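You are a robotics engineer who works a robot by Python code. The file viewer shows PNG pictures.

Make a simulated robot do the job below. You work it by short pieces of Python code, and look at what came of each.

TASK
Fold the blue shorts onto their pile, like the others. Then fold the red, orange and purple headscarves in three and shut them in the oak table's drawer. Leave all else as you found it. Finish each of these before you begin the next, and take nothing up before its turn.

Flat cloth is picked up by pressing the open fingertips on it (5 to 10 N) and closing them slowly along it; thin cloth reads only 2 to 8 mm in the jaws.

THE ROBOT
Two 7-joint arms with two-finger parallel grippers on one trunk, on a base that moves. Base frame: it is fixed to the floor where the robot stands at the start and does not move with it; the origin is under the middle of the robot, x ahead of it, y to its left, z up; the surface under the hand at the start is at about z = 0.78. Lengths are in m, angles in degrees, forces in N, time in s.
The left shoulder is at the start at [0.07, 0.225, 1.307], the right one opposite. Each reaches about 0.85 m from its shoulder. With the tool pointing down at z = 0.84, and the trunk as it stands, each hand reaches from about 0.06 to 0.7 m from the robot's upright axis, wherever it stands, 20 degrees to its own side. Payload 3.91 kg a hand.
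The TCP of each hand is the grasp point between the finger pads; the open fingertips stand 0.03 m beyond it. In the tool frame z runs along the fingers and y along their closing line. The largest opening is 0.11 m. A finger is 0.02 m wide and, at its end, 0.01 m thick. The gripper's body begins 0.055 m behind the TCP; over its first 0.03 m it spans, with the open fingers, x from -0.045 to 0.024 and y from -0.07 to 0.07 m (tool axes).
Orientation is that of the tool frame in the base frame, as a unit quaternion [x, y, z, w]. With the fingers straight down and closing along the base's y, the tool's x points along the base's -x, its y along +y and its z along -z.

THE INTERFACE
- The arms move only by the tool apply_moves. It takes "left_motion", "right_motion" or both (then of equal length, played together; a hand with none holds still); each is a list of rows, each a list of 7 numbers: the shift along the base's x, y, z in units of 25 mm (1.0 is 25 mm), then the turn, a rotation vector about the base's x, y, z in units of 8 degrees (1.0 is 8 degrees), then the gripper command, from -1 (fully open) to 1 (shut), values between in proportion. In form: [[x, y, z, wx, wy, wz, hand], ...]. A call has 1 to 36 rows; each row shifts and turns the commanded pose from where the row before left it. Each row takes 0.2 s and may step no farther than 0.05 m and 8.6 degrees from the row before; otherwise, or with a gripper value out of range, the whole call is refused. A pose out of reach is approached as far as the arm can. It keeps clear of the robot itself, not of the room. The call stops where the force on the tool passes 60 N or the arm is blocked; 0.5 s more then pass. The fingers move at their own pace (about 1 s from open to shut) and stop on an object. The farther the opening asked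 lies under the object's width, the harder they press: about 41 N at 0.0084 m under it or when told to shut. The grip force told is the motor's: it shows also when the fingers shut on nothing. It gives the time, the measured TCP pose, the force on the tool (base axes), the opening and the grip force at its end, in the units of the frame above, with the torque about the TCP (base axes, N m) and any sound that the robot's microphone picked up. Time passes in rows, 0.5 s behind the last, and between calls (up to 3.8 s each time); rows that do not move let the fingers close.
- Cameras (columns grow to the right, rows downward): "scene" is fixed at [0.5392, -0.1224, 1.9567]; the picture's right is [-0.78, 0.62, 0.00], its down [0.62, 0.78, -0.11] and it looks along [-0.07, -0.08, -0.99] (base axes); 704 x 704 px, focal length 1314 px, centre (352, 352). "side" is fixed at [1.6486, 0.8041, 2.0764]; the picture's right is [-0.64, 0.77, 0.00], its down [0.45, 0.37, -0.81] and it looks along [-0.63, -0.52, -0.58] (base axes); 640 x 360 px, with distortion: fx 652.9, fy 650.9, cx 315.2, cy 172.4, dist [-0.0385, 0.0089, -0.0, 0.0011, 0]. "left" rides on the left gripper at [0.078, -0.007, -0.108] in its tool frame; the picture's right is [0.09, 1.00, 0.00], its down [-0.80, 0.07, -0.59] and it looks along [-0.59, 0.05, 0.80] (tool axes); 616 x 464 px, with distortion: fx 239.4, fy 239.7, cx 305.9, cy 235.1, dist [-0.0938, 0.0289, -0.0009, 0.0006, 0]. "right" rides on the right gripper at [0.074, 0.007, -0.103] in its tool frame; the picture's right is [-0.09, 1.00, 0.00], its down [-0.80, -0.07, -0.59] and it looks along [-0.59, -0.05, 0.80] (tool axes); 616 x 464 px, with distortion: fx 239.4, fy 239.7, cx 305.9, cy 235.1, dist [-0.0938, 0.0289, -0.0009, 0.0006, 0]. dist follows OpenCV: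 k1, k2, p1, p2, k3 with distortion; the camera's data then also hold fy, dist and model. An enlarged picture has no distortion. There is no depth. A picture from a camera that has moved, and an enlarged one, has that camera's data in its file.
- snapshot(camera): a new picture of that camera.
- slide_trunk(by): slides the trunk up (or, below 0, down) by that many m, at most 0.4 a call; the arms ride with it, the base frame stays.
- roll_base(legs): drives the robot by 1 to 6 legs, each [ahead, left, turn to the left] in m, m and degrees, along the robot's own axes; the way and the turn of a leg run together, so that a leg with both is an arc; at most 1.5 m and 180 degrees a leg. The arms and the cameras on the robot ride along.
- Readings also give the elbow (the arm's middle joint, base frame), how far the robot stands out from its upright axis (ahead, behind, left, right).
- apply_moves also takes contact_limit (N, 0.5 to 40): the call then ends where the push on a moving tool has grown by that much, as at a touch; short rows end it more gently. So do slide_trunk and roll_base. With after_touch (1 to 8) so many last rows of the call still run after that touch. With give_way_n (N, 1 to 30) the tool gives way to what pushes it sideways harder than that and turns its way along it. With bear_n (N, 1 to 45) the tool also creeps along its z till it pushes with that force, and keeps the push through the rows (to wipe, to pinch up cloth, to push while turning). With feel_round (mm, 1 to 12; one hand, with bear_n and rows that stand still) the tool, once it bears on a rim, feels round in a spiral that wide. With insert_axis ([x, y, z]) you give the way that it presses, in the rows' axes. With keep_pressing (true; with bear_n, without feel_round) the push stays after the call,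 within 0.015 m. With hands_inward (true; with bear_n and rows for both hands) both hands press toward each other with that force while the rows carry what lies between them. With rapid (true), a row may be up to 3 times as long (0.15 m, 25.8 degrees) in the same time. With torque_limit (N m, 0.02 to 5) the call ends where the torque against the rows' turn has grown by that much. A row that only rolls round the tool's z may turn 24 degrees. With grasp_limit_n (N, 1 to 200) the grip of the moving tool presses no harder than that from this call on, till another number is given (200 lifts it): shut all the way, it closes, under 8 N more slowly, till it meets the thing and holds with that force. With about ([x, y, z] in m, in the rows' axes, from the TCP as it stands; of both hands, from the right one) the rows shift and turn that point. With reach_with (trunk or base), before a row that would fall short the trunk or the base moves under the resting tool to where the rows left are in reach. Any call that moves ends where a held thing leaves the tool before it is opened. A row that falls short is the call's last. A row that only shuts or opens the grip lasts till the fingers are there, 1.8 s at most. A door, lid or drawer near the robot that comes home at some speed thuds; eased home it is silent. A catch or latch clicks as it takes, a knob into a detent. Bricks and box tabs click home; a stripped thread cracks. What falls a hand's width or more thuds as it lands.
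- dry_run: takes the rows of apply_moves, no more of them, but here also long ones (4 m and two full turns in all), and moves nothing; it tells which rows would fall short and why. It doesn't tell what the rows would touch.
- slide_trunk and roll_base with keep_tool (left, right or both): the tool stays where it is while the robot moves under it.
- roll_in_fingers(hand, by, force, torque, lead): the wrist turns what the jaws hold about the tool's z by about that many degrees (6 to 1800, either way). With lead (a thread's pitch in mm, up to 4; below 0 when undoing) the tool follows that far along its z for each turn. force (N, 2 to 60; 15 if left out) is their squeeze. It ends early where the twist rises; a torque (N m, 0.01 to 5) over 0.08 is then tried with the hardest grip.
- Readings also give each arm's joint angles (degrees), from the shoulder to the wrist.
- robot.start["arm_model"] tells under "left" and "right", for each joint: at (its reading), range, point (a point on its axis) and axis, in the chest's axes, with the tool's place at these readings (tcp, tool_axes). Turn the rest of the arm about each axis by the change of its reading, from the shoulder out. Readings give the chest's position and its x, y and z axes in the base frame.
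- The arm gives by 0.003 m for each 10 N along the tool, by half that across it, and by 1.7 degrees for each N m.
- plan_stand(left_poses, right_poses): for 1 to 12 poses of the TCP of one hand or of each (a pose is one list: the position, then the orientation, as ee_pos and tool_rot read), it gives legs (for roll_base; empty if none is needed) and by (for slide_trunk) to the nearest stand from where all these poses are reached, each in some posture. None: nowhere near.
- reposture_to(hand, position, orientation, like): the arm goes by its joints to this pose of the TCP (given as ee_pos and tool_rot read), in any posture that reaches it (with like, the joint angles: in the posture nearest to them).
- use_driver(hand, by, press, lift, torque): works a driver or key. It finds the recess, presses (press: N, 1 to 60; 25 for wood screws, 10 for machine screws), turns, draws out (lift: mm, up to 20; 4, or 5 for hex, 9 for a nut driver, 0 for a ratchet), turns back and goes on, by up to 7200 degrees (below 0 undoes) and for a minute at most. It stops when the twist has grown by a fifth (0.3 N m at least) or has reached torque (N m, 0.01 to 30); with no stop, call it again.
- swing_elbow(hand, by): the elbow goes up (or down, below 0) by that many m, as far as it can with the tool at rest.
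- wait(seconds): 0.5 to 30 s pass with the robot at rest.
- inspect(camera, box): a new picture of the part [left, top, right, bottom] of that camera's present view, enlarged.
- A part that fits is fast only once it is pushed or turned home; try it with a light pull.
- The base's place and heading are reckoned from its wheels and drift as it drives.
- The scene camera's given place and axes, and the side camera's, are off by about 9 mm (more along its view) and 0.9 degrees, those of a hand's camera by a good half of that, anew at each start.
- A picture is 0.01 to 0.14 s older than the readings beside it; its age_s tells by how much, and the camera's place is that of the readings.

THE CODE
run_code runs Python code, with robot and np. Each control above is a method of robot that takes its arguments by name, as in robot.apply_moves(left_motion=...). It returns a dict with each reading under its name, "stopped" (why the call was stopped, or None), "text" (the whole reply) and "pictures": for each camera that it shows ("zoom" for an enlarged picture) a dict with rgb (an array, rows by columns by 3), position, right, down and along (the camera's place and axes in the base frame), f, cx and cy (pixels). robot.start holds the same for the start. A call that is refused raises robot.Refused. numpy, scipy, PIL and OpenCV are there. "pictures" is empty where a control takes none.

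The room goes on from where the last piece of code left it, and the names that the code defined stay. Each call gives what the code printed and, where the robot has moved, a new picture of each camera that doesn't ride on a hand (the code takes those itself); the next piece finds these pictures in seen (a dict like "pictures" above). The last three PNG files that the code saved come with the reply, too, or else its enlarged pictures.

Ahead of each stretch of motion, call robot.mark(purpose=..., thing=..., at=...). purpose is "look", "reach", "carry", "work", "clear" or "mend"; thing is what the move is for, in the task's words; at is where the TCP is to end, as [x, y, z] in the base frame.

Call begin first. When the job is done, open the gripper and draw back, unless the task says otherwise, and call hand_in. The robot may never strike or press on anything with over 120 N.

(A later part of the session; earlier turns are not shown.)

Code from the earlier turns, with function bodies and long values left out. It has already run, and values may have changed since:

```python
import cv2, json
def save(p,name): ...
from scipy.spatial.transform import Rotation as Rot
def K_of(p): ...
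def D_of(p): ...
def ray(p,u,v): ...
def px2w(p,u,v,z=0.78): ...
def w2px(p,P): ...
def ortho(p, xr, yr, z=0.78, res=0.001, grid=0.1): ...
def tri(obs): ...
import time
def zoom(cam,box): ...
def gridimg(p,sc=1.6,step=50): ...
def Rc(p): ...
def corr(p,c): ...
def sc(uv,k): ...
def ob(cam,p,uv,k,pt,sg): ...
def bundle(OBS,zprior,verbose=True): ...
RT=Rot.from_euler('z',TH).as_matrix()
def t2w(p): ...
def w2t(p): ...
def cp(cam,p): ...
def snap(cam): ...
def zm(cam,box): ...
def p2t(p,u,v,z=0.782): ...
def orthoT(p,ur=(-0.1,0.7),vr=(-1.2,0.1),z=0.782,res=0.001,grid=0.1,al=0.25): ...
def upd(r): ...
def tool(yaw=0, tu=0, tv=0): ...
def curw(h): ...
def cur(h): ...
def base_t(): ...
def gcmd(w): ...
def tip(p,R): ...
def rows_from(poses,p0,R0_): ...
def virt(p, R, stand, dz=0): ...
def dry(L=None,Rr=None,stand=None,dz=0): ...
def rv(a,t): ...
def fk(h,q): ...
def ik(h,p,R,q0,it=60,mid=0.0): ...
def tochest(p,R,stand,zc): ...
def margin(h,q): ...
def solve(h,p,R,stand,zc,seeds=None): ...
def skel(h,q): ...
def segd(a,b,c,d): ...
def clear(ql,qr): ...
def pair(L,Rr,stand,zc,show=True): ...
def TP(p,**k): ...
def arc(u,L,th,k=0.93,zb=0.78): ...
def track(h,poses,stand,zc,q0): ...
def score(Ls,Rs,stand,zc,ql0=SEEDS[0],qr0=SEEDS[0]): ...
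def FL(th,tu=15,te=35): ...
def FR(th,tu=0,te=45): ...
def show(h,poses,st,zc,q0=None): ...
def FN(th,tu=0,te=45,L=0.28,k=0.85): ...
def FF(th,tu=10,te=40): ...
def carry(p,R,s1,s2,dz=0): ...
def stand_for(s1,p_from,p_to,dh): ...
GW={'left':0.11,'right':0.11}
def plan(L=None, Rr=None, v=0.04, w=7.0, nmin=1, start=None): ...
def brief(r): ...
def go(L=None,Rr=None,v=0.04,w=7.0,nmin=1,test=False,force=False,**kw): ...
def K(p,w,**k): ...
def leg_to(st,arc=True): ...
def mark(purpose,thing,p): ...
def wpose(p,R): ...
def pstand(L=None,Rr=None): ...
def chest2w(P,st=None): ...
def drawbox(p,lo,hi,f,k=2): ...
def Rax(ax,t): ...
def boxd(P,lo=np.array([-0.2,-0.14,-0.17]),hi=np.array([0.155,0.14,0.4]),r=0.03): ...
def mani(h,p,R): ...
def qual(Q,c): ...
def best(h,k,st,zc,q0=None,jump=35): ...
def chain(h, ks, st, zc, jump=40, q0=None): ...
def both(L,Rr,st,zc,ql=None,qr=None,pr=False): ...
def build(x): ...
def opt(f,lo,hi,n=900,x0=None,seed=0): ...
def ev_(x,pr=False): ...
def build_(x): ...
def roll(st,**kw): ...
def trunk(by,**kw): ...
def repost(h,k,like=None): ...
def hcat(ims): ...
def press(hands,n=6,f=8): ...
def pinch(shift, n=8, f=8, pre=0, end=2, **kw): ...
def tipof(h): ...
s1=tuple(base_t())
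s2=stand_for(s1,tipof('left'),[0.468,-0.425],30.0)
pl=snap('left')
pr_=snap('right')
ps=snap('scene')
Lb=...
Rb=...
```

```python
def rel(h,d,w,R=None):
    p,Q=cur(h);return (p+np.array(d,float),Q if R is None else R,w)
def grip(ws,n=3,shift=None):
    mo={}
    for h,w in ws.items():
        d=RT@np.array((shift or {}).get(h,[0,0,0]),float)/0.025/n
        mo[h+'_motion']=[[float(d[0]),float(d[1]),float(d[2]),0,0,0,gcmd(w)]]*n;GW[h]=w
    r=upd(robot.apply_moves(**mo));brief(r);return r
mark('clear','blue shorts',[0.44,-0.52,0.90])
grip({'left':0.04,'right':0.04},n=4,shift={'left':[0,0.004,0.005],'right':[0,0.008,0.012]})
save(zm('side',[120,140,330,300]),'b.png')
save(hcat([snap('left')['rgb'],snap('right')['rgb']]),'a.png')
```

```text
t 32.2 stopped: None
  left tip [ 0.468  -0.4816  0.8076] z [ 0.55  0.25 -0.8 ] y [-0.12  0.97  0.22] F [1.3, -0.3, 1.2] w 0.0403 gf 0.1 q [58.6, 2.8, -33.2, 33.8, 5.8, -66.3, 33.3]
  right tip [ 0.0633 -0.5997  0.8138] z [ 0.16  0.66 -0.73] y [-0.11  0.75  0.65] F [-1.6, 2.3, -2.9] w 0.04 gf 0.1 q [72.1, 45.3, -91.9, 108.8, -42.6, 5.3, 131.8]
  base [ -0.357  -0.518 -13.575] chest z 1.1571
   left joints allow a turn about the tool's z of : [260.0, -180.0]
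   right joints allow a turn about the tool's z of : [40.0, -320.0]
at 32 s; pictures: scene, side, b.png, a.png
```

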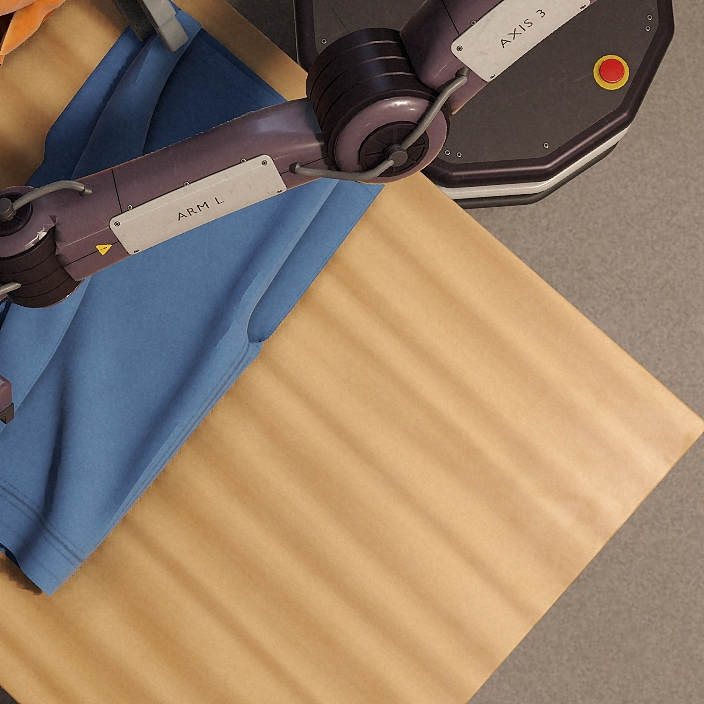

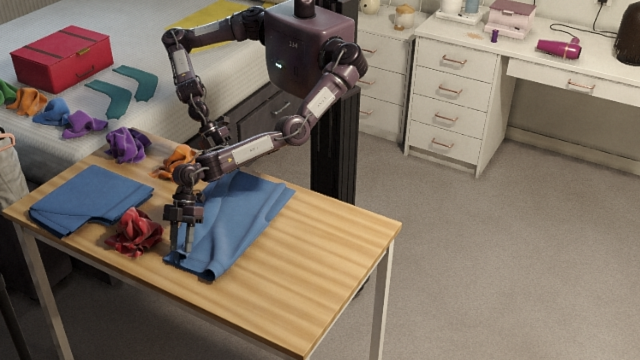

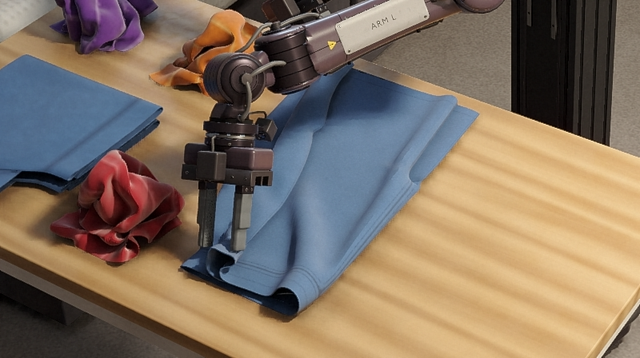

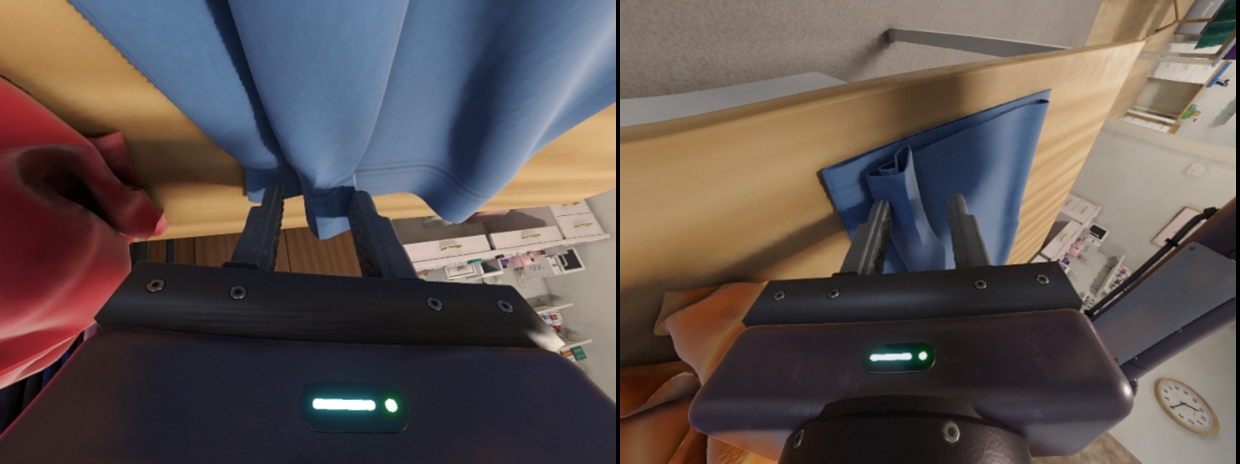

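```python
mark('clear','blue shorts',[0.33,-0.47,0.92])
go([rel('left',[0,-0.03,0.003],0.04),rel('left',[-0.004,-0.045,0.03],0.04),rel('left',[-0.04,-0.035,0.08],0.07,tool(yaw=15,tu=25,tv=8)),K([0.31,-0.45,0.89],0.11,yaw=75,tu=5)],
   [rel('right',[0,-0.008,0.012],0.04),rel('right',[0,-0.018,0.04],0.04),rel('right',[0,-0.04,0.10],0.07,tool(yaw=0,tu=10,tv=25)),K([0.10,-0.70,0.95],0.09,yaw=-30,tu=10,tv=10)],v=0.03)
ps=snap('scene');pl=snap('left')
save(zm('side',[120,140,330,300]),'b.png')
save(hcat([pl['rgb'],snap('right')['rgb']]),'a.png')
save(hcat([orthoT(ps,(-0.05,0.6),(-0.75,-0.25),z=0.79,res=0.0009,grid=0.05),orthoT(pl,(-0.05,0.6),(-0.75,-0.25),z=0.79,res=0.0009,grid=0.05)]),'c.png')
```

```text
t 36.6 stopped: None
  left tip [ 0.3095 -0.4498  0.8905] z [ 0.09  0.   -1.  ] y [-0.96  0.25 -0.08] F [1.3, -0.6, 1.5] w 0.1084 gf 0.0 q [43.9, 4.7, -10.5, 76.1, 21.0, -115.7, 75.2]
  right tip [ 0.0985 -0.6991  0.9485] z [ 0.18  0.2  -0.96] y [0.43 0.86 0.26] F [0.2, 1.5, -2.9] w 0.09 gf 0.1 q [96.4, 37.2, -83.3, 105.2, -83.3, 5.7, 173.0]
  base [ -0.357  -0.518 -13.575] chest z 1.1574
   left joints allow a turn about the tool's z of : [50.0, -100.0]
   right joints allow a turn about the tool's z of : [0.0, -360.0]
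at 37 s; pictures: scene, side, b.png, a.png, c.png
```

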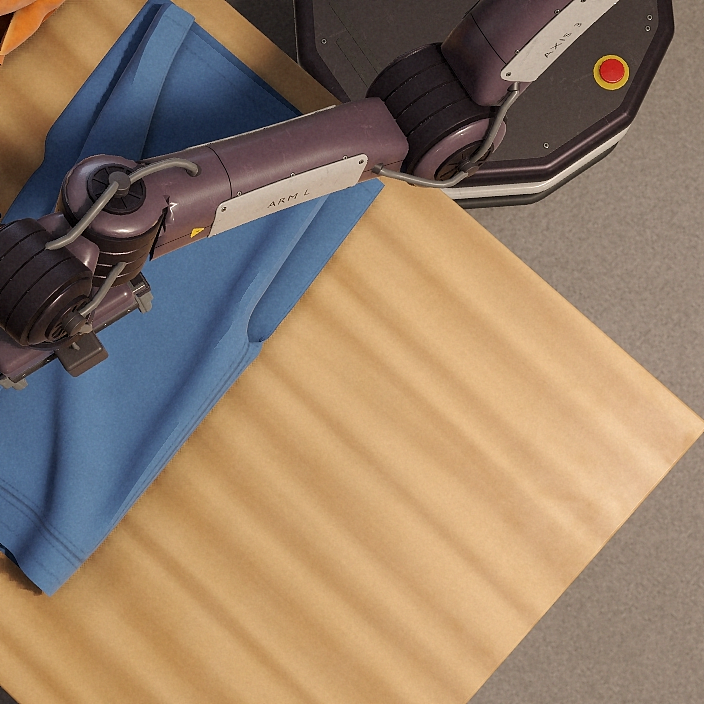

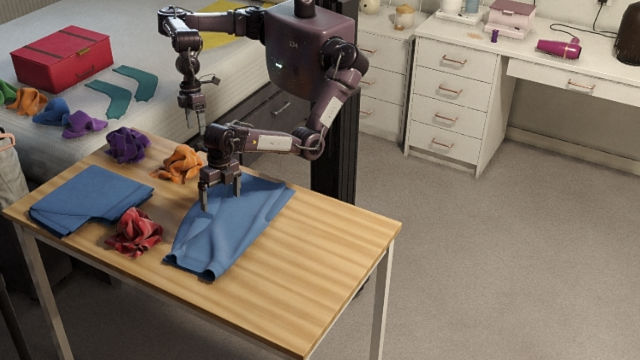

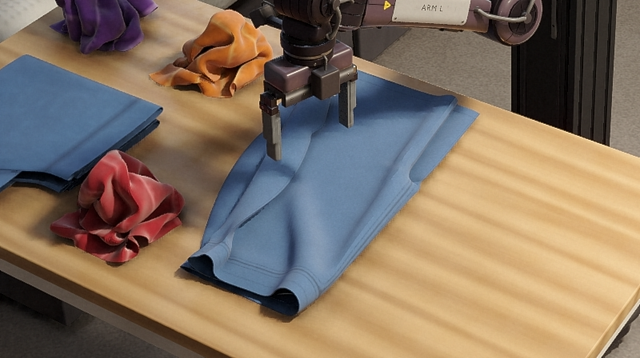

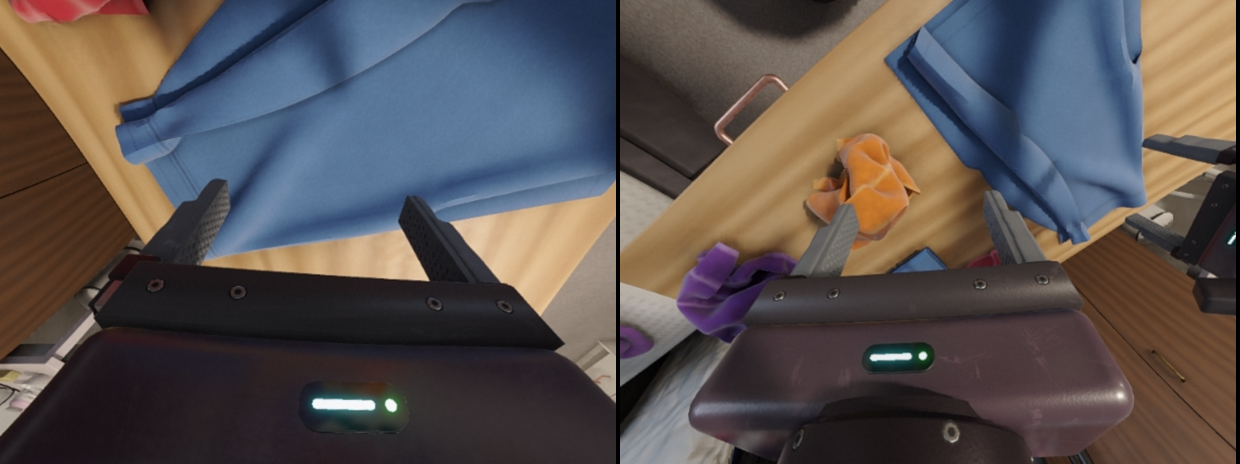

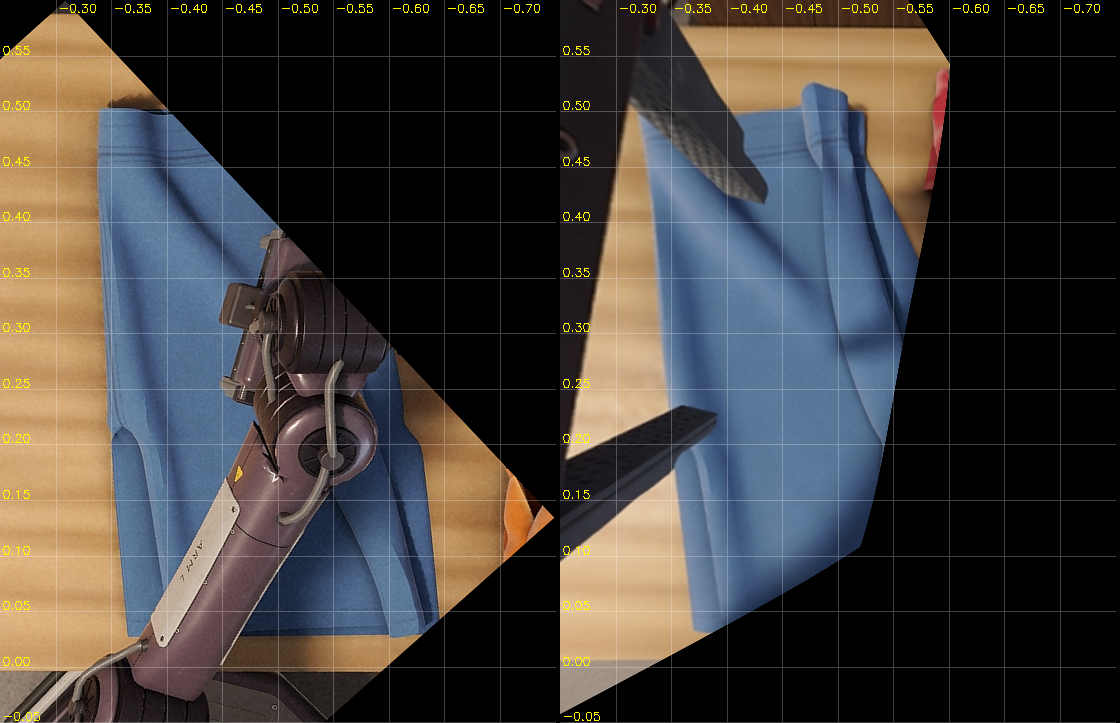

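```python
Zr=zm('right',[250,0,500,260]);save(cv2.resize(Zr['rgb'],None,fx=2,fy=2,interpolation=cv2.INTER_CUBIC),'a.png')
save(hcat([orthoT(Zr,(-0.02,0.55),(-0.7,-0.4),z=0.79,res=0.0006,grid=0.05),orthoT(zm('side',[150,150,310,300]),(-0.02,0.55),(-0.7,-0.4),z=0.79,res=0.0006,grid=0.05)]),'b.png')
save(cv2.resize(zm('side',[155,235,235,290])['rgb'],None,fx=1.6,fy=1.6,interpolation=cv2.INTER_CUBIC),'c.png')
```

```text
at 37 s; pictures: a.png, b.png, c.png
```

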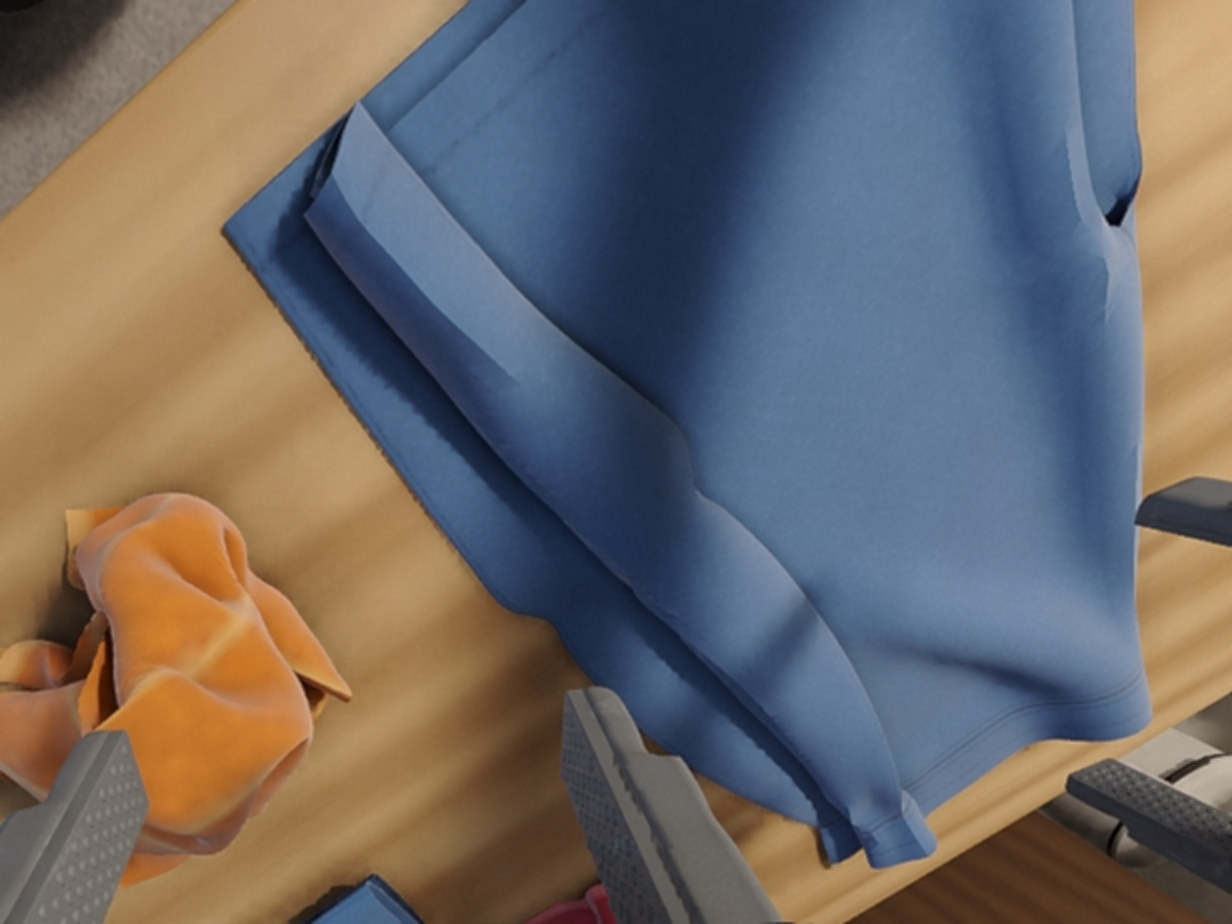

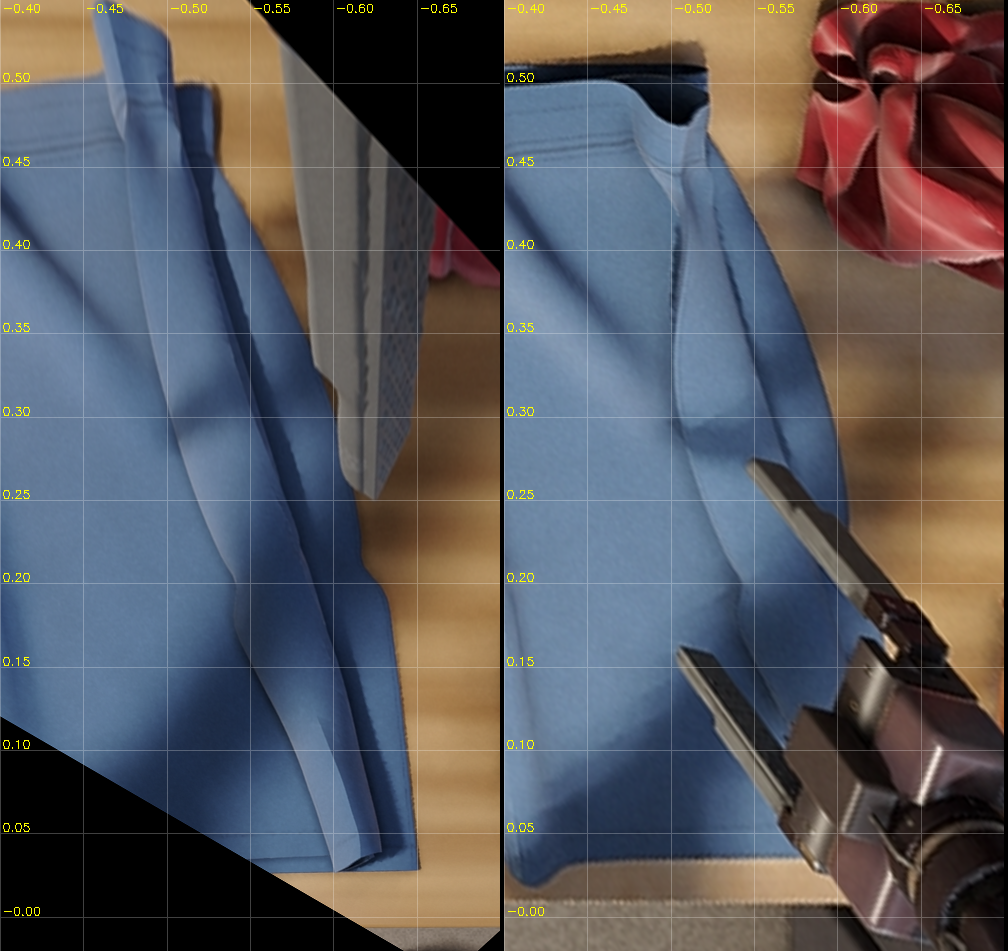

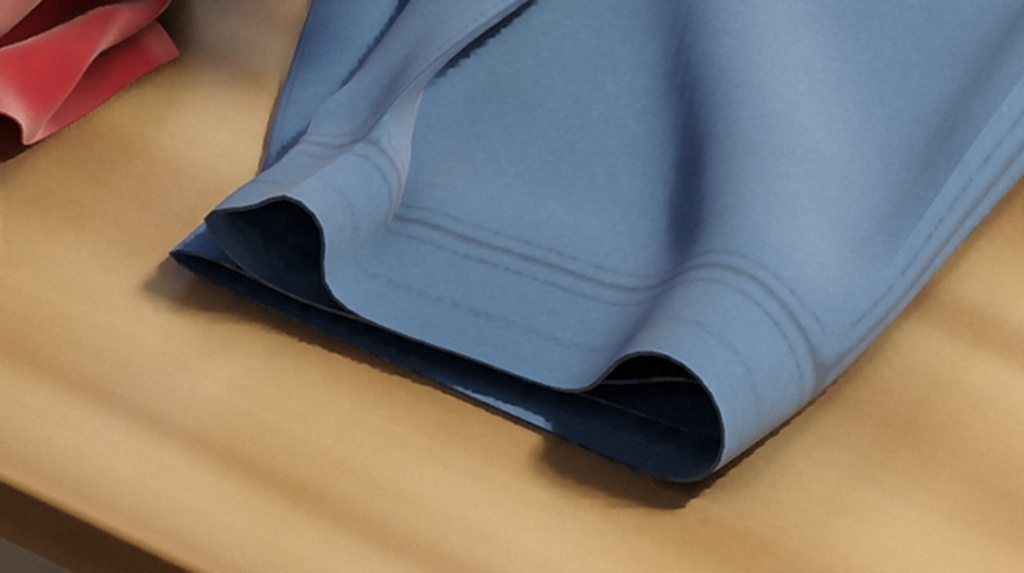

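```python
mark('mend','blue shorts',[0.282,-0.595,0.825])
go([K([0.265,-0.475,0.83],0.11,yaw=100),K([0.255,-0.488,0.795],0.11,yaw=105),K([0.256,-0.493,0.7865],0.11,yaw=105)],v=0.025)
go([K([0.268,-0.54,0.7868],0.11,yaw=105)],v=0.012)
save(zm('side',[120,140,330,300]),'b.png')
save(hcat([snap('left')['rgb'],zm('right',[250,0,500,260])['rgb']]),'a.png')
```

```text
t 38.5 stopped: None
  left tip [ 0.2559 -0.4925  0.7858] z [ 0.    0.01 -1.  ] y [-0.97 -0.26 -0.  ] F [1.1, 0.7, 5.0] w 0.1084 gf 0.1 q [32.3, -0.3, -12.5, 76.4, 18.6, -109.1, 111.7]
  right tip [ 0.0985 -0.6992  0.9486] z [ 0.18  0.2  -0.96] y [0.43 0.86 0.26] F [0.4, 2.0, -3.1] w 0.09 gf 0.0 q [96.5, 37.2, -83.3, 105.1, -83.4, 5.8, 173.0]
  base [ -0.357  -0.518 -13.575] chest z 1.157
   left joints allow a turn about the tool's z of : [100.0, -90.0]
t 40.1 stopped: None
  left tip [ 0.2683 -0.54    0.7874] z [ 0.  0. -1.] y [-0.97 -0.26 -0.  ] F [0.3, -0.1, 2.4] w 0.1084 gf 0.0 q [37.9, -4.5, -14.9, 67.5, 19.8, -106.0, 114.5]
  right tip [ 0.0985 -0.6995  0.9486] z [ 0.18  0.2  -0.96] y [0.43 0.86 0.26] F [0.4, 2.0, -3.1] w 0.09 gf 0.0 q [96.5, 37.2, -83.3, 105.2, -83.4, 5.8, 173.0]
  base [ -0.357  -0.518 -13.575] chest z 1.1569
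   left joints allow a turn about the tool's z of : [120.0, -110.0]
at 40 s; pictures: scene, side, b.png, a.png
```

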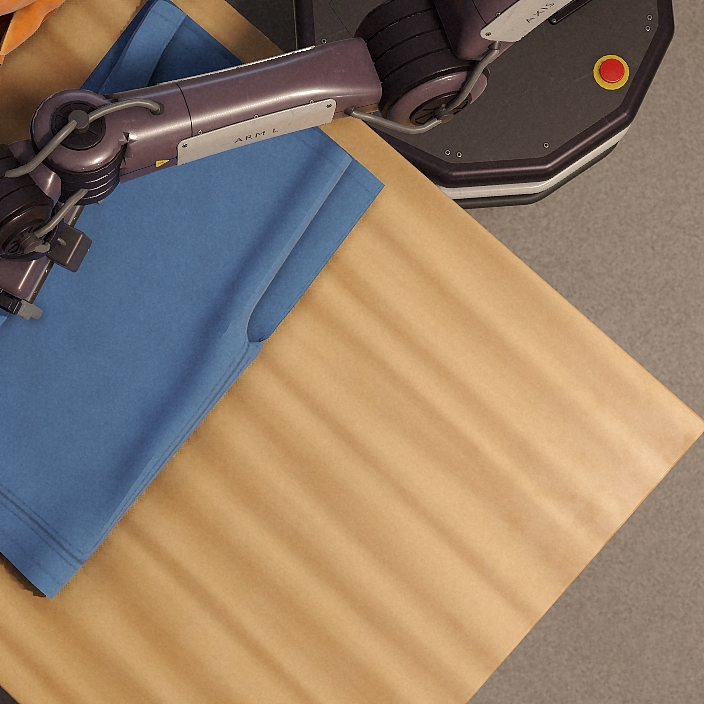

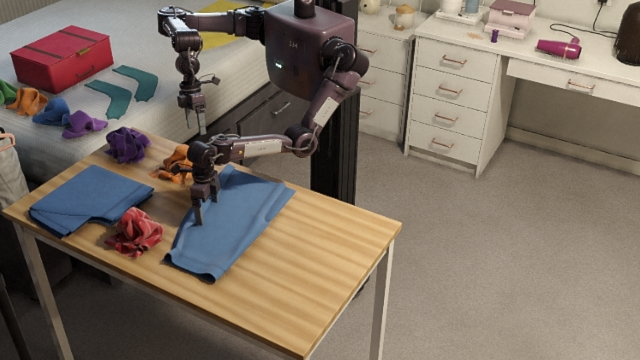

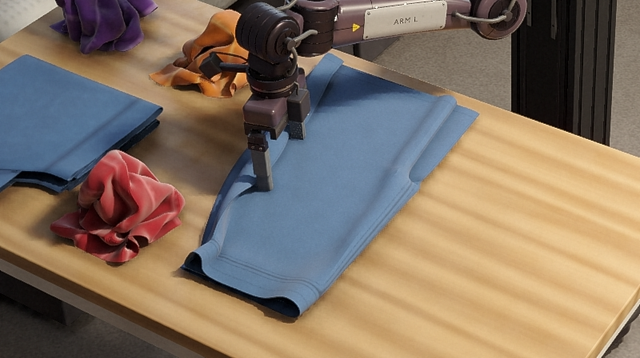

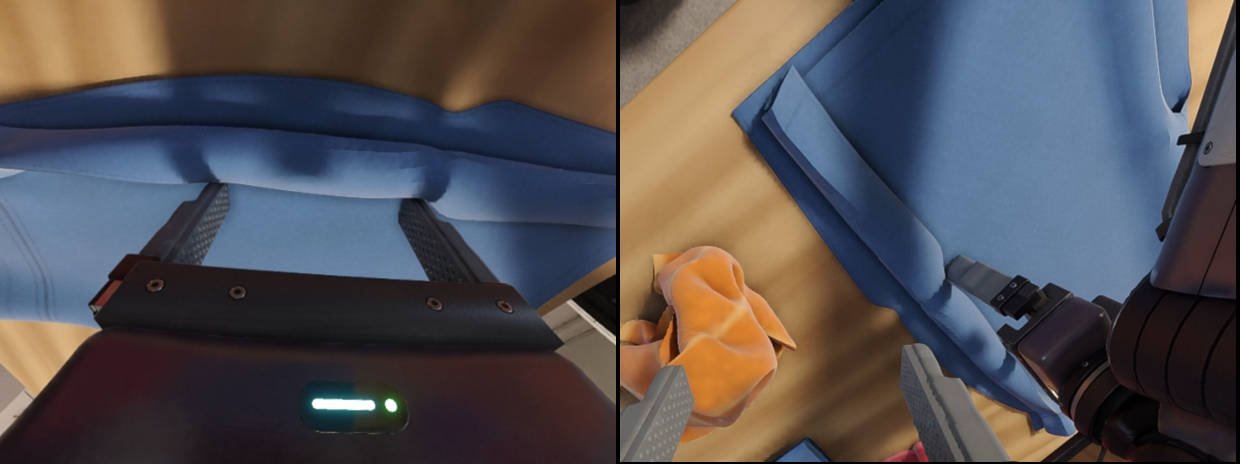

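```python
go([K([0.276,-0.575,0.7875],0.11,yaw=105),K([0.284,-0.607,0.791],0.11,yaw=105,tv=-4)],v=0.012)
save(zm('side',[120,140,330,300]),'b.png')
save(hcat([snap('left')['rgb'],zm('right',[250,0,500,260])['rgb']]),'a.png')
```

```text
t 42.2 stopped: None
  left tip [ 0.2836 -0.6078  0.791 ] z [-0.   -0.08 -1.  ] y [-0.97 -0.26  0.02] F [0.0, 0.1, 0.5] w 0.1084 gf 0.1 q [45.6, -12.5, -10.9, 54.0, 20.2, -99.0, 115.3]
  right tip [ 0.0984 -0.6998  0.9486] z [ 0.18  0.2  -0.96] y [0.43 0.86 0.26] F [0.4, 2.0, -3.1] w 0.09 gf 0.0 q [96.5, 37.2, -83.3, 105.2, -83.4, 5.8, 173.0]
  base [ -0.357  -0.518 -13.575] chest z 1.1569
   left joints allow a turn about the tool's z of : [150.0, -90.0]
at 42 s; pictures: scene, side, b.png, a.png
```

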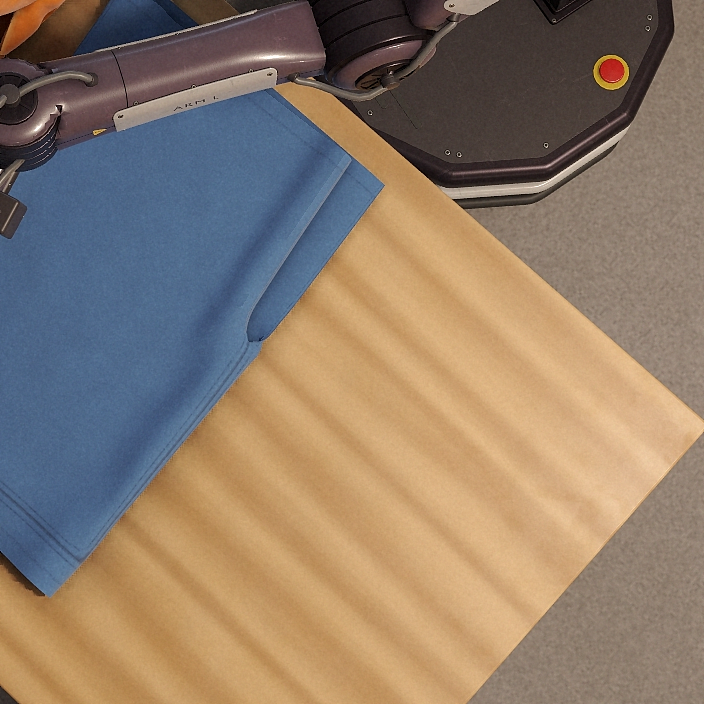

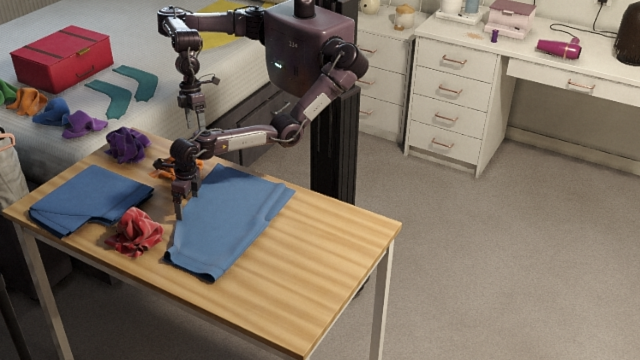

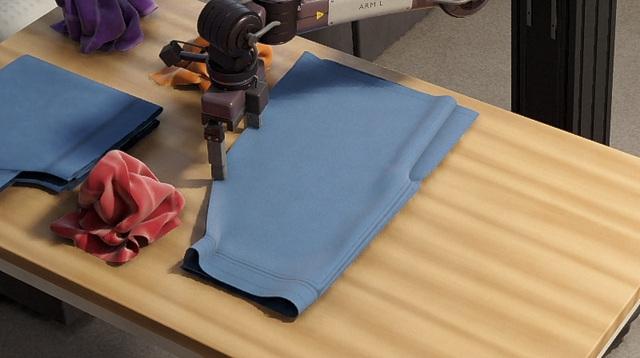

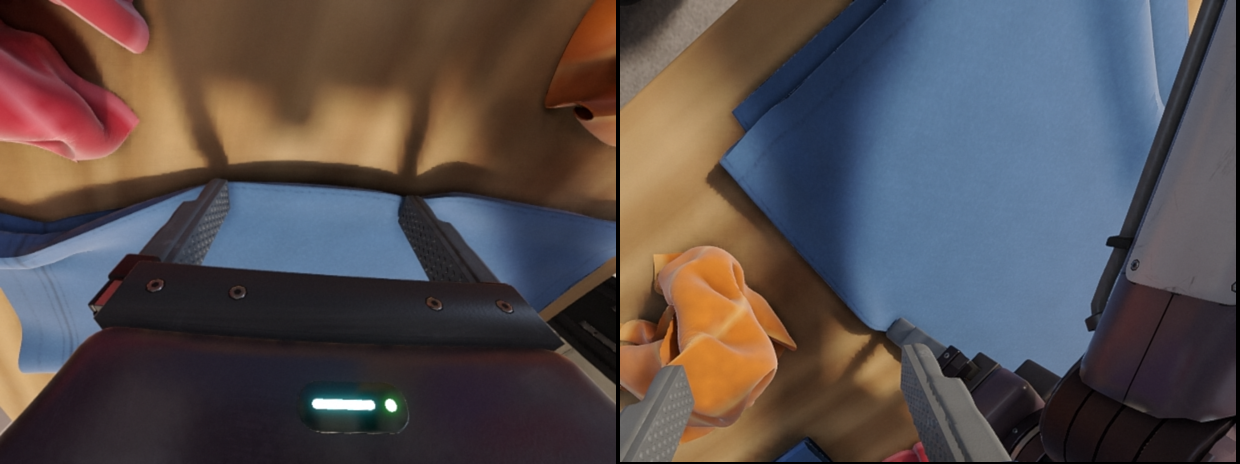

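```python
nm2=['u','v','hd','zc','tul','tvl','tur','tvr','tul0','tur0']
lo2=np.array([-0.28,-0.92,-25,1.12,10,-5,0,10,0,0]);hi2=np.array([-0.14,-0.70,25,1.40,32,25,25,40,30,25])
def layk(x):
    d=dict(zip(nm2,x));L=[];Rr=[]
    for a,(v,z) in zip((0,.35,.7,1),((-0.775,1.05),(-0.86,0.975),(-0.94,0.895),(-0.995,0.825))):
        L.append(TP([0.315,v,z],yaw=0,tu=d['tul0']+(d['tul']-d['tul0'])*a,tv=d['tvl']*a));Rr.append(TP([0.515,v,z],yaw=180,tu=d['tur0']+(d['tur']-d['tur0'])*a,tv=d['tvr']*a))
    return (d['u'],d['v'],d['hd']),d['zc'],L,Rr
def ev2(x,pr=False):
    st,zc,L,Rr=layk(x);leg=np.hypot(st[0]-0.02,st[1]+1.05)-0.30
    r=both(L,Rr,st,zc,pr=pr)
    if pr: print(np.round(r,3),leg)
    return min(r[0],r[1],r[2]*300,20)+min(leg,0)*1000+0.1*x[5]+0.03*x[7]-0.08*x[4]
for sd in (0,1):
    bx,bv=opt(ev2,lo2,hi2,1200,seed=sd);print(bv,dict(zip(nm2,bx.round(3).tolist())));ev2(bx,True)
```

```text
4.8313467234201735 {'u': -0.172, 'v': -0.812, 'hd': -2.186, 'zc': 1.305, 'tul': 11.557, 'tvl': -5.0, 'tur': 21.161, 'tvr': 40.0, 'tul0': 0.0, 'tur0': 21.388}
    [ 112.   18. -112.   94.  -74.   20.  166.] [ 75. -14. -35.  29. -67. -67. -84.]
    [  92.    8. -100.   82.  -78.    0.  166.] [ 69.  11. -59.  50. -68. -30. -72.]
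    [ 78.  -6. -97.  64. -74. -15. 160.] [ 72.  26. -90.  52. -44.  10. -67.]
    [ 61. -16. -85.  43. -64. -35. 140.] [  67.   20. -114.   28.  -12.   43.  -52.]
[5.056 5.668 0.019] 0.006049684067004235
6.039833477403937 {'u': -0.19, 'v': -0.834, 'hd': 4.91, 'zc': 1.289, 'tul': 32.0, 'tvl': -5.0, 'tur': 19.397, 'tvr': 40.0, 'tul0': 30.0, 'tur0': 24.403}
    [  22.    3.  -36.  116.   -0. -107.   32.] [ 75.  -7. -35.  35. -72. -68. -76.]
    [ 24.   3. -50. 104.  -2. -95.  48.] [ 69.  19. -58.  56. -69. -30. -66.]
    [ 34.  -2. -62.  84. -30. -80.  88.] [ 75.  35. -93.  58. -42.  10. -60.]
    [ 47. -10. -82.  63. -34. -63. 112.] [  69.   31. -107.   38.  -20.   39.  -56.]
[ 7.9   11.535  0.05 ] 0.0015725224133112392
at 42 s; pictures: none, as the robot has not moved
```

```python
SP=(-0.19,-0.834,5.0);ZCP=1.29
UFOLD=0.24
sA=tuple(base_t())
def pairpose(c,ang,z,tl,tr,tvl=0,tvr=0,gap=0.2):
    # c: middle of the pair; ang 0: ridge along -v (at the pinch), 90: along +u (at the pile)
    A=Rot.from_euler('z',ang-90,degrees=True).as_matrix();e=A@np.array([1.,0,0]);c=np.array([c[0],c[1],z])
    RL=A@tool(yaw=0,tu=tl,tv=tvl);RR=A@tool(yaw=180,tu=tr,tv=tvr)
    return (tip(c-e*gap/2,RL),RL,0.0),(tip(c+e*gap/2,RR),RR,0.0)
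for tl,tr in ((20,20),(20,10),(15,0),(10,10)):
    a,b=pairpose([UFOLD,-0.485],0,0.785,tl,tr);print(tl,tr,np.round(both([a],[b],sA,1.157,pr=True),3))
cE=carry([0.415,-0.775,0],np.eye(3),SP,sA)[0];angE=90+sA[2]-SP[2];print(cE,angE)
ks=[pairpose(np.array([UFOLD,-0.485])*(1-t)+cE[:2]*t,angE*t,0.995+0.135*t,20+10*t,10+14*t) for t in (0,.25,.5,.75,1)]
print(both([k[0] for k in ks],[k[1] for k in ks],sA,1.37,pr=True))
```

```text
20 20 [ 29.704 -99.     -1.   ]
    [  95.   53. -116.   82.  -54.   20.   47.] [ 55. -23. -24.  33. -28. -95. -44.]
20 10 [29.704 -2.772  0.112]
    [  95.   50. -115.   82.  -58.   17.   48.] [ 66. -20. -18.  18. -60. -80. -18.]
15 0 [25.672  1.649  0.115]
    [ 100.   46. -122.   82.  -58.   16.   52.] [ 55. -23. -24.  33. -28. -95. -44.]
10 10 [25.094 -2.772  0.104]
[ 0.23576026 -0.65471431  0.        ] 71.42499666549428
    [  26.   -9.   26.   88.    4. -111. -100.] [ 55. -23. -24.  32. -28. -94. -44.]
    [  17.  -11.   13.  103.   21. -111.  -88.] [ 63. -20. -24.  27. -41. -91. -52.]
    [  10.   -7.   -4.  115.   30. -107.  -64.] [ 70. -17. -27.  24. -53. -85. -60.]
    [  14.    5.  -27.  119.   36. -104.  -28.] [ 72. -13. -29.  29. -61. -80. -70.]
    [  40.   14.  -59.  113.   53. -111.    4.] [ 74.  -7. -33.  35. -71. -70. -78.]
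(np.float64(3.0959485468961794), np.float64(-2.9615952971166535), np.float64(0.04900944360673634))
at 42 s; pictures: none, as the robot has not moved
```

```python
nm3=['u','v','hd','zc','tl','tr','zh']
lo3=np.array([-0.33,-0.66,-20,1.12,10,5,1.36]);hi3=np.array([-0.18,-0.42,20,1.30,25,22,1.44])
xl=np.array([-0.19,-0.834,5,1.29,30,-3,20,35,28,22])
def whole(x,xl):
    d=dict(zip(nm3,x));sA=(d['u'],d['v'],d['hd']);st,zc,L2,R2=layk(xl);zh=zc+0.08
    cE=carry([0.415,-0.775,0],np.eye(3),st,sA)[0];angE=90+sA[2]-st[2];z0=0.785+zh-d['zc']
    ks=[pairpose(np.array([UFOLD,-0.485])*(1-t)+cE[:2]*t,angE*t,z0+(1.13-z0)*t,d['tl']+(xl[8]-d['tl'])*t,d['tr']+(xl[9]-d['tr'])*t) for t in (0,.25,.5,.75)]
    L=[k[0][:2] for k in ks]+[carry(*k,st,sA,0.08) for k in L2];Rr=[k[1][:2] for k in ks]+[carry(*k,st,sA,0.08) for k in R2]
    return sA,zh,L,Rr
def ev3(y,pr=False):
    sA,zh,L,Rr=whole(y[:7],y[7:]);st=y[7:10];leg=np.hypot(st[0]-0.02,st[1]+1.05)-0.30
    r=both(L,Rr,sA,zh,pr=pr)
    if pr: print(np.round(r,3),leg)
    return min(r[0],r[1],r[2]*300,20)+min(leg,0)*1000+0.1*y[12]+0.03*y[14]-0.05*y[11]
t0=time.time()
by,bv=opt(ev3,np.r_[lo3,lo2],np.r_[hi3,hi2],1500,x0=np.r_[[-0.22,-0.55,5,1.2,20,15,1.4],xl]);print(bv,dict(zip(nm3,by[:7].round(3).tolist())),dict(zip(nm2,by[7:].round(3).tolist())));ev3(by,True);print(time.time()-t0)
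```

```text
6.3067033839430735 {'u': -0.18, 'v': -0.42, 'hd': -20.0, 'zc': 1.199, 'tl': 11.961, 'tr': 7.205, 'zh': 1.417} {'u': -0.183, 'v': -0.829, 'hd': 5.0, 'zc': 1.287, 'tul': 32.0, 'tvl': -5.0, 'tur': 11.327, 'tvr': 40.0, 'tul0': 30.0, 'tur0': 25.0}
    [ -13.   -8.   -1.  122.   13. -105.  -84.] [  96.    2. -121.   86.  -66.    5.   64.]
    [ -10.   -7.   -7.  126.   16. -106.  -64.] [ 101.   -2. -123.   75.  -68.   10.   41.]
    [  -7.   -7.  -13.  128.    6. -104.  -32.] [ 103.   -4. -122.   65.  -70.   10.   17.]
    [   4.   -1.  -23.  126.   -3. -104.    4.] [ 102.   -4. -116.   54.  -71.    5.   -9.]
    [  23.    4.  -38.  117.    2. -107.   32.] [ 103.   -4. -113.   46.  -67.    5.  -31.]
    [ 25.   3. -52. 104.  -0. -95.  48.] [  97.   20. -113.   64.  -50.    7.  -36.]
    [ 34.  -2. -62.  85. -29. -81.  88.] [  82.   32. -107.   55.  -40.   21.  -52.]
    [ 45. -10. -81.  64. -32. -65. 109.] [  71.   24. -121.   27.  -15.   52.  -44.]
[ 7.207 12.987  0.062] 0.0004223909692271932
33.35447144508362
at 42 s; pictures: none, as the robot has not moved
```

```python
for u in (-0.18,-0.21,-0.24):
  for v,hd in ((-0.42,-20),(-0.45,-15),(-0.48,-10),(-0.5,-15)):
    y=by.copy();y[:6]=[u,v,hd,1.2,15,10];sA_,zh,L,Rr=whole(y[:7],y[7:]);print(u,v,hd,np.round(both(L[:3],Rr[:3],sA_,zh),3))
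```

```text
-0.18 -0.42 -20 [18.358 12.499  0.103]
-0.18 -0.45 -15 [19.179 13.151  0.103]
-0.18 -0.48 -10 [19.411 13.721  0.104]
-0.18 -0.5 -15 [17.152 10.429  0.103]
-0.21 -0.42 -20 [20.623 11.029  0.103]
-0.21 -0.45 -15 [21.596 11.866  0.103]
-0.21 -0.48 -10 [22.451 12.633  0.103]
-0.21 -0.5 -15 [19.526  8.908  0.103]
-0.24 -0.42 -20 [23.024  9.57   0.106]
-0.24 -0.45 -15 [24.255 10.594  0.105]
-0.24 -0.48 -10 [25.243 11.156  0.103]
-0.24 -0.5 -15 [22.263  6.833  0.103]
at 42 s; pictures: none, as the robot has not moved
```

```python
SA=(-0.21,-0.47,-11.0)
a,b=pairpose([UFOLD,-0.485],0,0.87,15,10)
bR=carry(b[0],b[1],SA,tuple(base_t()))
mark('reach','blue shorts',[UFOLD,-0.385,0.90])
trunk(0.045)
Lk=[K([0.275,-0.56,0.875],0.10,yaw=60,tu=8),K([0.26,-0.48,0.885],0.09,yaw=-15,tu=10,tv=-5),(a[0],a[1],0.08)]
Rk=[K([0.10,-0.69,0.97],0.09,yaw=10,tu=8,tv=5),K([0.10,-0.68,0.94],0.085,yaw=50,tu=4),(bR[0]+[0,0,0.03],bR[1],0.08)]
print(bR[0])
r=go(Lk,Rk,w=8)
```

```text
t 43.3 stopped: None
  left tip [ 0.2844 -0.6084  0.8353] z [-0.   -0.08 -1.  ] y [-0.97 -0.26  0.02] F [1.3, -0.9, 1.0] w 0.1084 gf 0.1 q [45.3, -12.4, -9.7, 54.3, 14.7, -98.9, 119.8]
  right tip [ 0.0986 -0.7001  0.9926] z [ 0.18  0.2  -0.96] y [0.44 0.86 0.26] F [0.0, 1.2, -2.2] w 0.09 gf 0.1 q [96.4, 37.3, -83.3, 105.3, -83.3, 5.7, 173.0]
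  base [ -0.357  -0.518 -13.575] chest z 1.2024
[ 0.08809508 -0.64781756  0.89954423]
rows 28 DRY: left hand would fall short: row 16, 17, 18, 19, 20, 21, 22, 23, 24, 25, 26, 27, 28 (row 16: the arm would meet the robot's body; short by 0.004 m and 3.0 degrees; another posture of the arm reaches the last pose; with reach_with the robot looks for a place from which the rows are in reach)
at 43 s; pictures: scene, side
```

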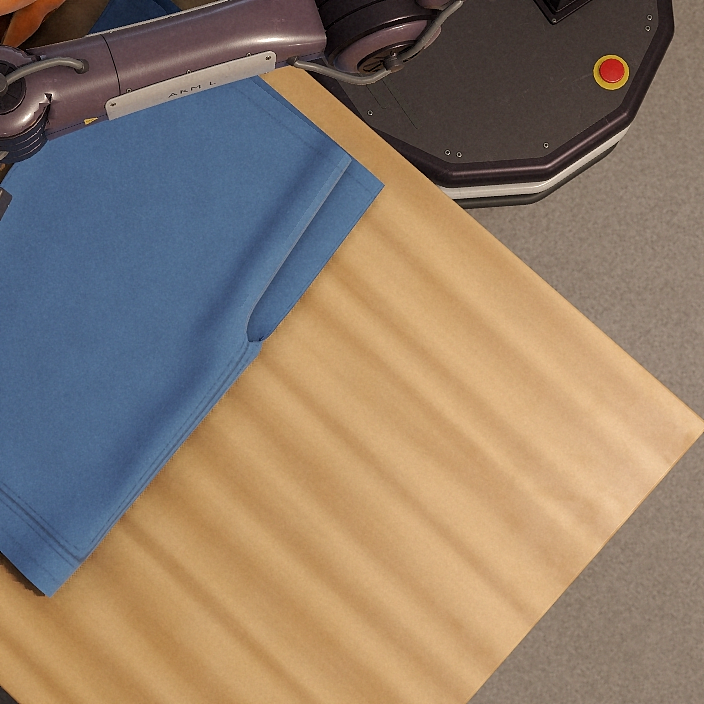

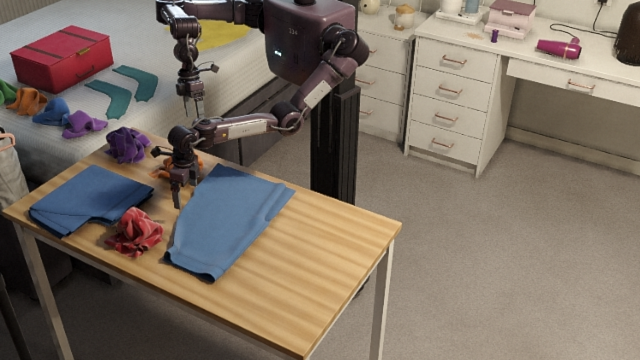

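```python
for tu,z in ((10,0.885),(20,0.885),(30,0.885),(20,0.85),(10,0.84)):
    Lk=[K([0.275,-0.56,z-0.01],0.10,yaw=60,tu=tu*.7),K([0.26,-0.48,z],0.09,yaw=-15,tu=tu,tv=-5),(a[0],a[1],0.08)]
    print(tu,z,end=' ');go(Lk,Rk,w=8,test=True)
    print('   ',np.degrees(chain('left',[Lk[1]],base_t(),1.2,q0=np.radians([40,0,-10,70,10,-100,0]))[1][0]).round())
```

```text
10 0.885 rows 28 DRY: left hand would fall short: row 16, 17, 18, 19, 20, 21, 22, 23, 24, 25, 26, 27, 28 (row 16: the arm would meet the robot's body; short by 0.004 m and 3.0 degrees; another posture of the arm reaches the last pose; with reach_with the robot looks for a place from which the rows are in reach)
    [  27.   -3.   -3.   92.    3. -108.    0.]
20 0.885 rows 28 DRY: left hand would fall short: row 18, 19, 20, 21, 22, 23, 24, 25, 26, 27, 28 (row 18: the arm would meet the robot's body; short by 0.008 m and 7.0 degrees; another posture of the arm reaches the last pose; with reach_with the robot looks for a place from which the rows are in reach)
    [  21.    0.   -7.  100.    1. -100.    4.]
30 0.885 rows 29 DRY: left hand would fall short: row 29 (row 29: joint 6 at its end (1 is at the shoulder); short by 0.004 m and 3.0 degrees; another posture of the arm reaches the last pose; with reach_with the robot looks for a place from which the rows are in reach)
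    [ 17.   7. -19. 105.  35. -90. -16.]
20 0.85 rows 28 DRY: left hand would fall short: row 19, 20, 21, 22, 23, 24, 25, 26, 27, 28 (row 19: the arm would meet the robot's body; short by 0.007 m and 5.0 degrees; another posture of the arm reaches the last pose; with reach_with the robot looks for a place from which the rows are in reach)
    [ 18.   1. -10.  97.  12. -95.  -4.]
10 0.84 rows 28 DRY: left hand would fall short: row 18, 19, 20, 21, 22, 23, 24, 25, 26, 27, 28 (row 18: the arm would meet the robot's body; short by 0.009 m and 7.0 degrees; another posture of the arm reaches the last pose; with reach_with the robot looks for a place from which the rows are in reach)
    [  24.   -3.   -3.   89.    2. -102.    0.]
at 43 s; pictures: scene, side
```

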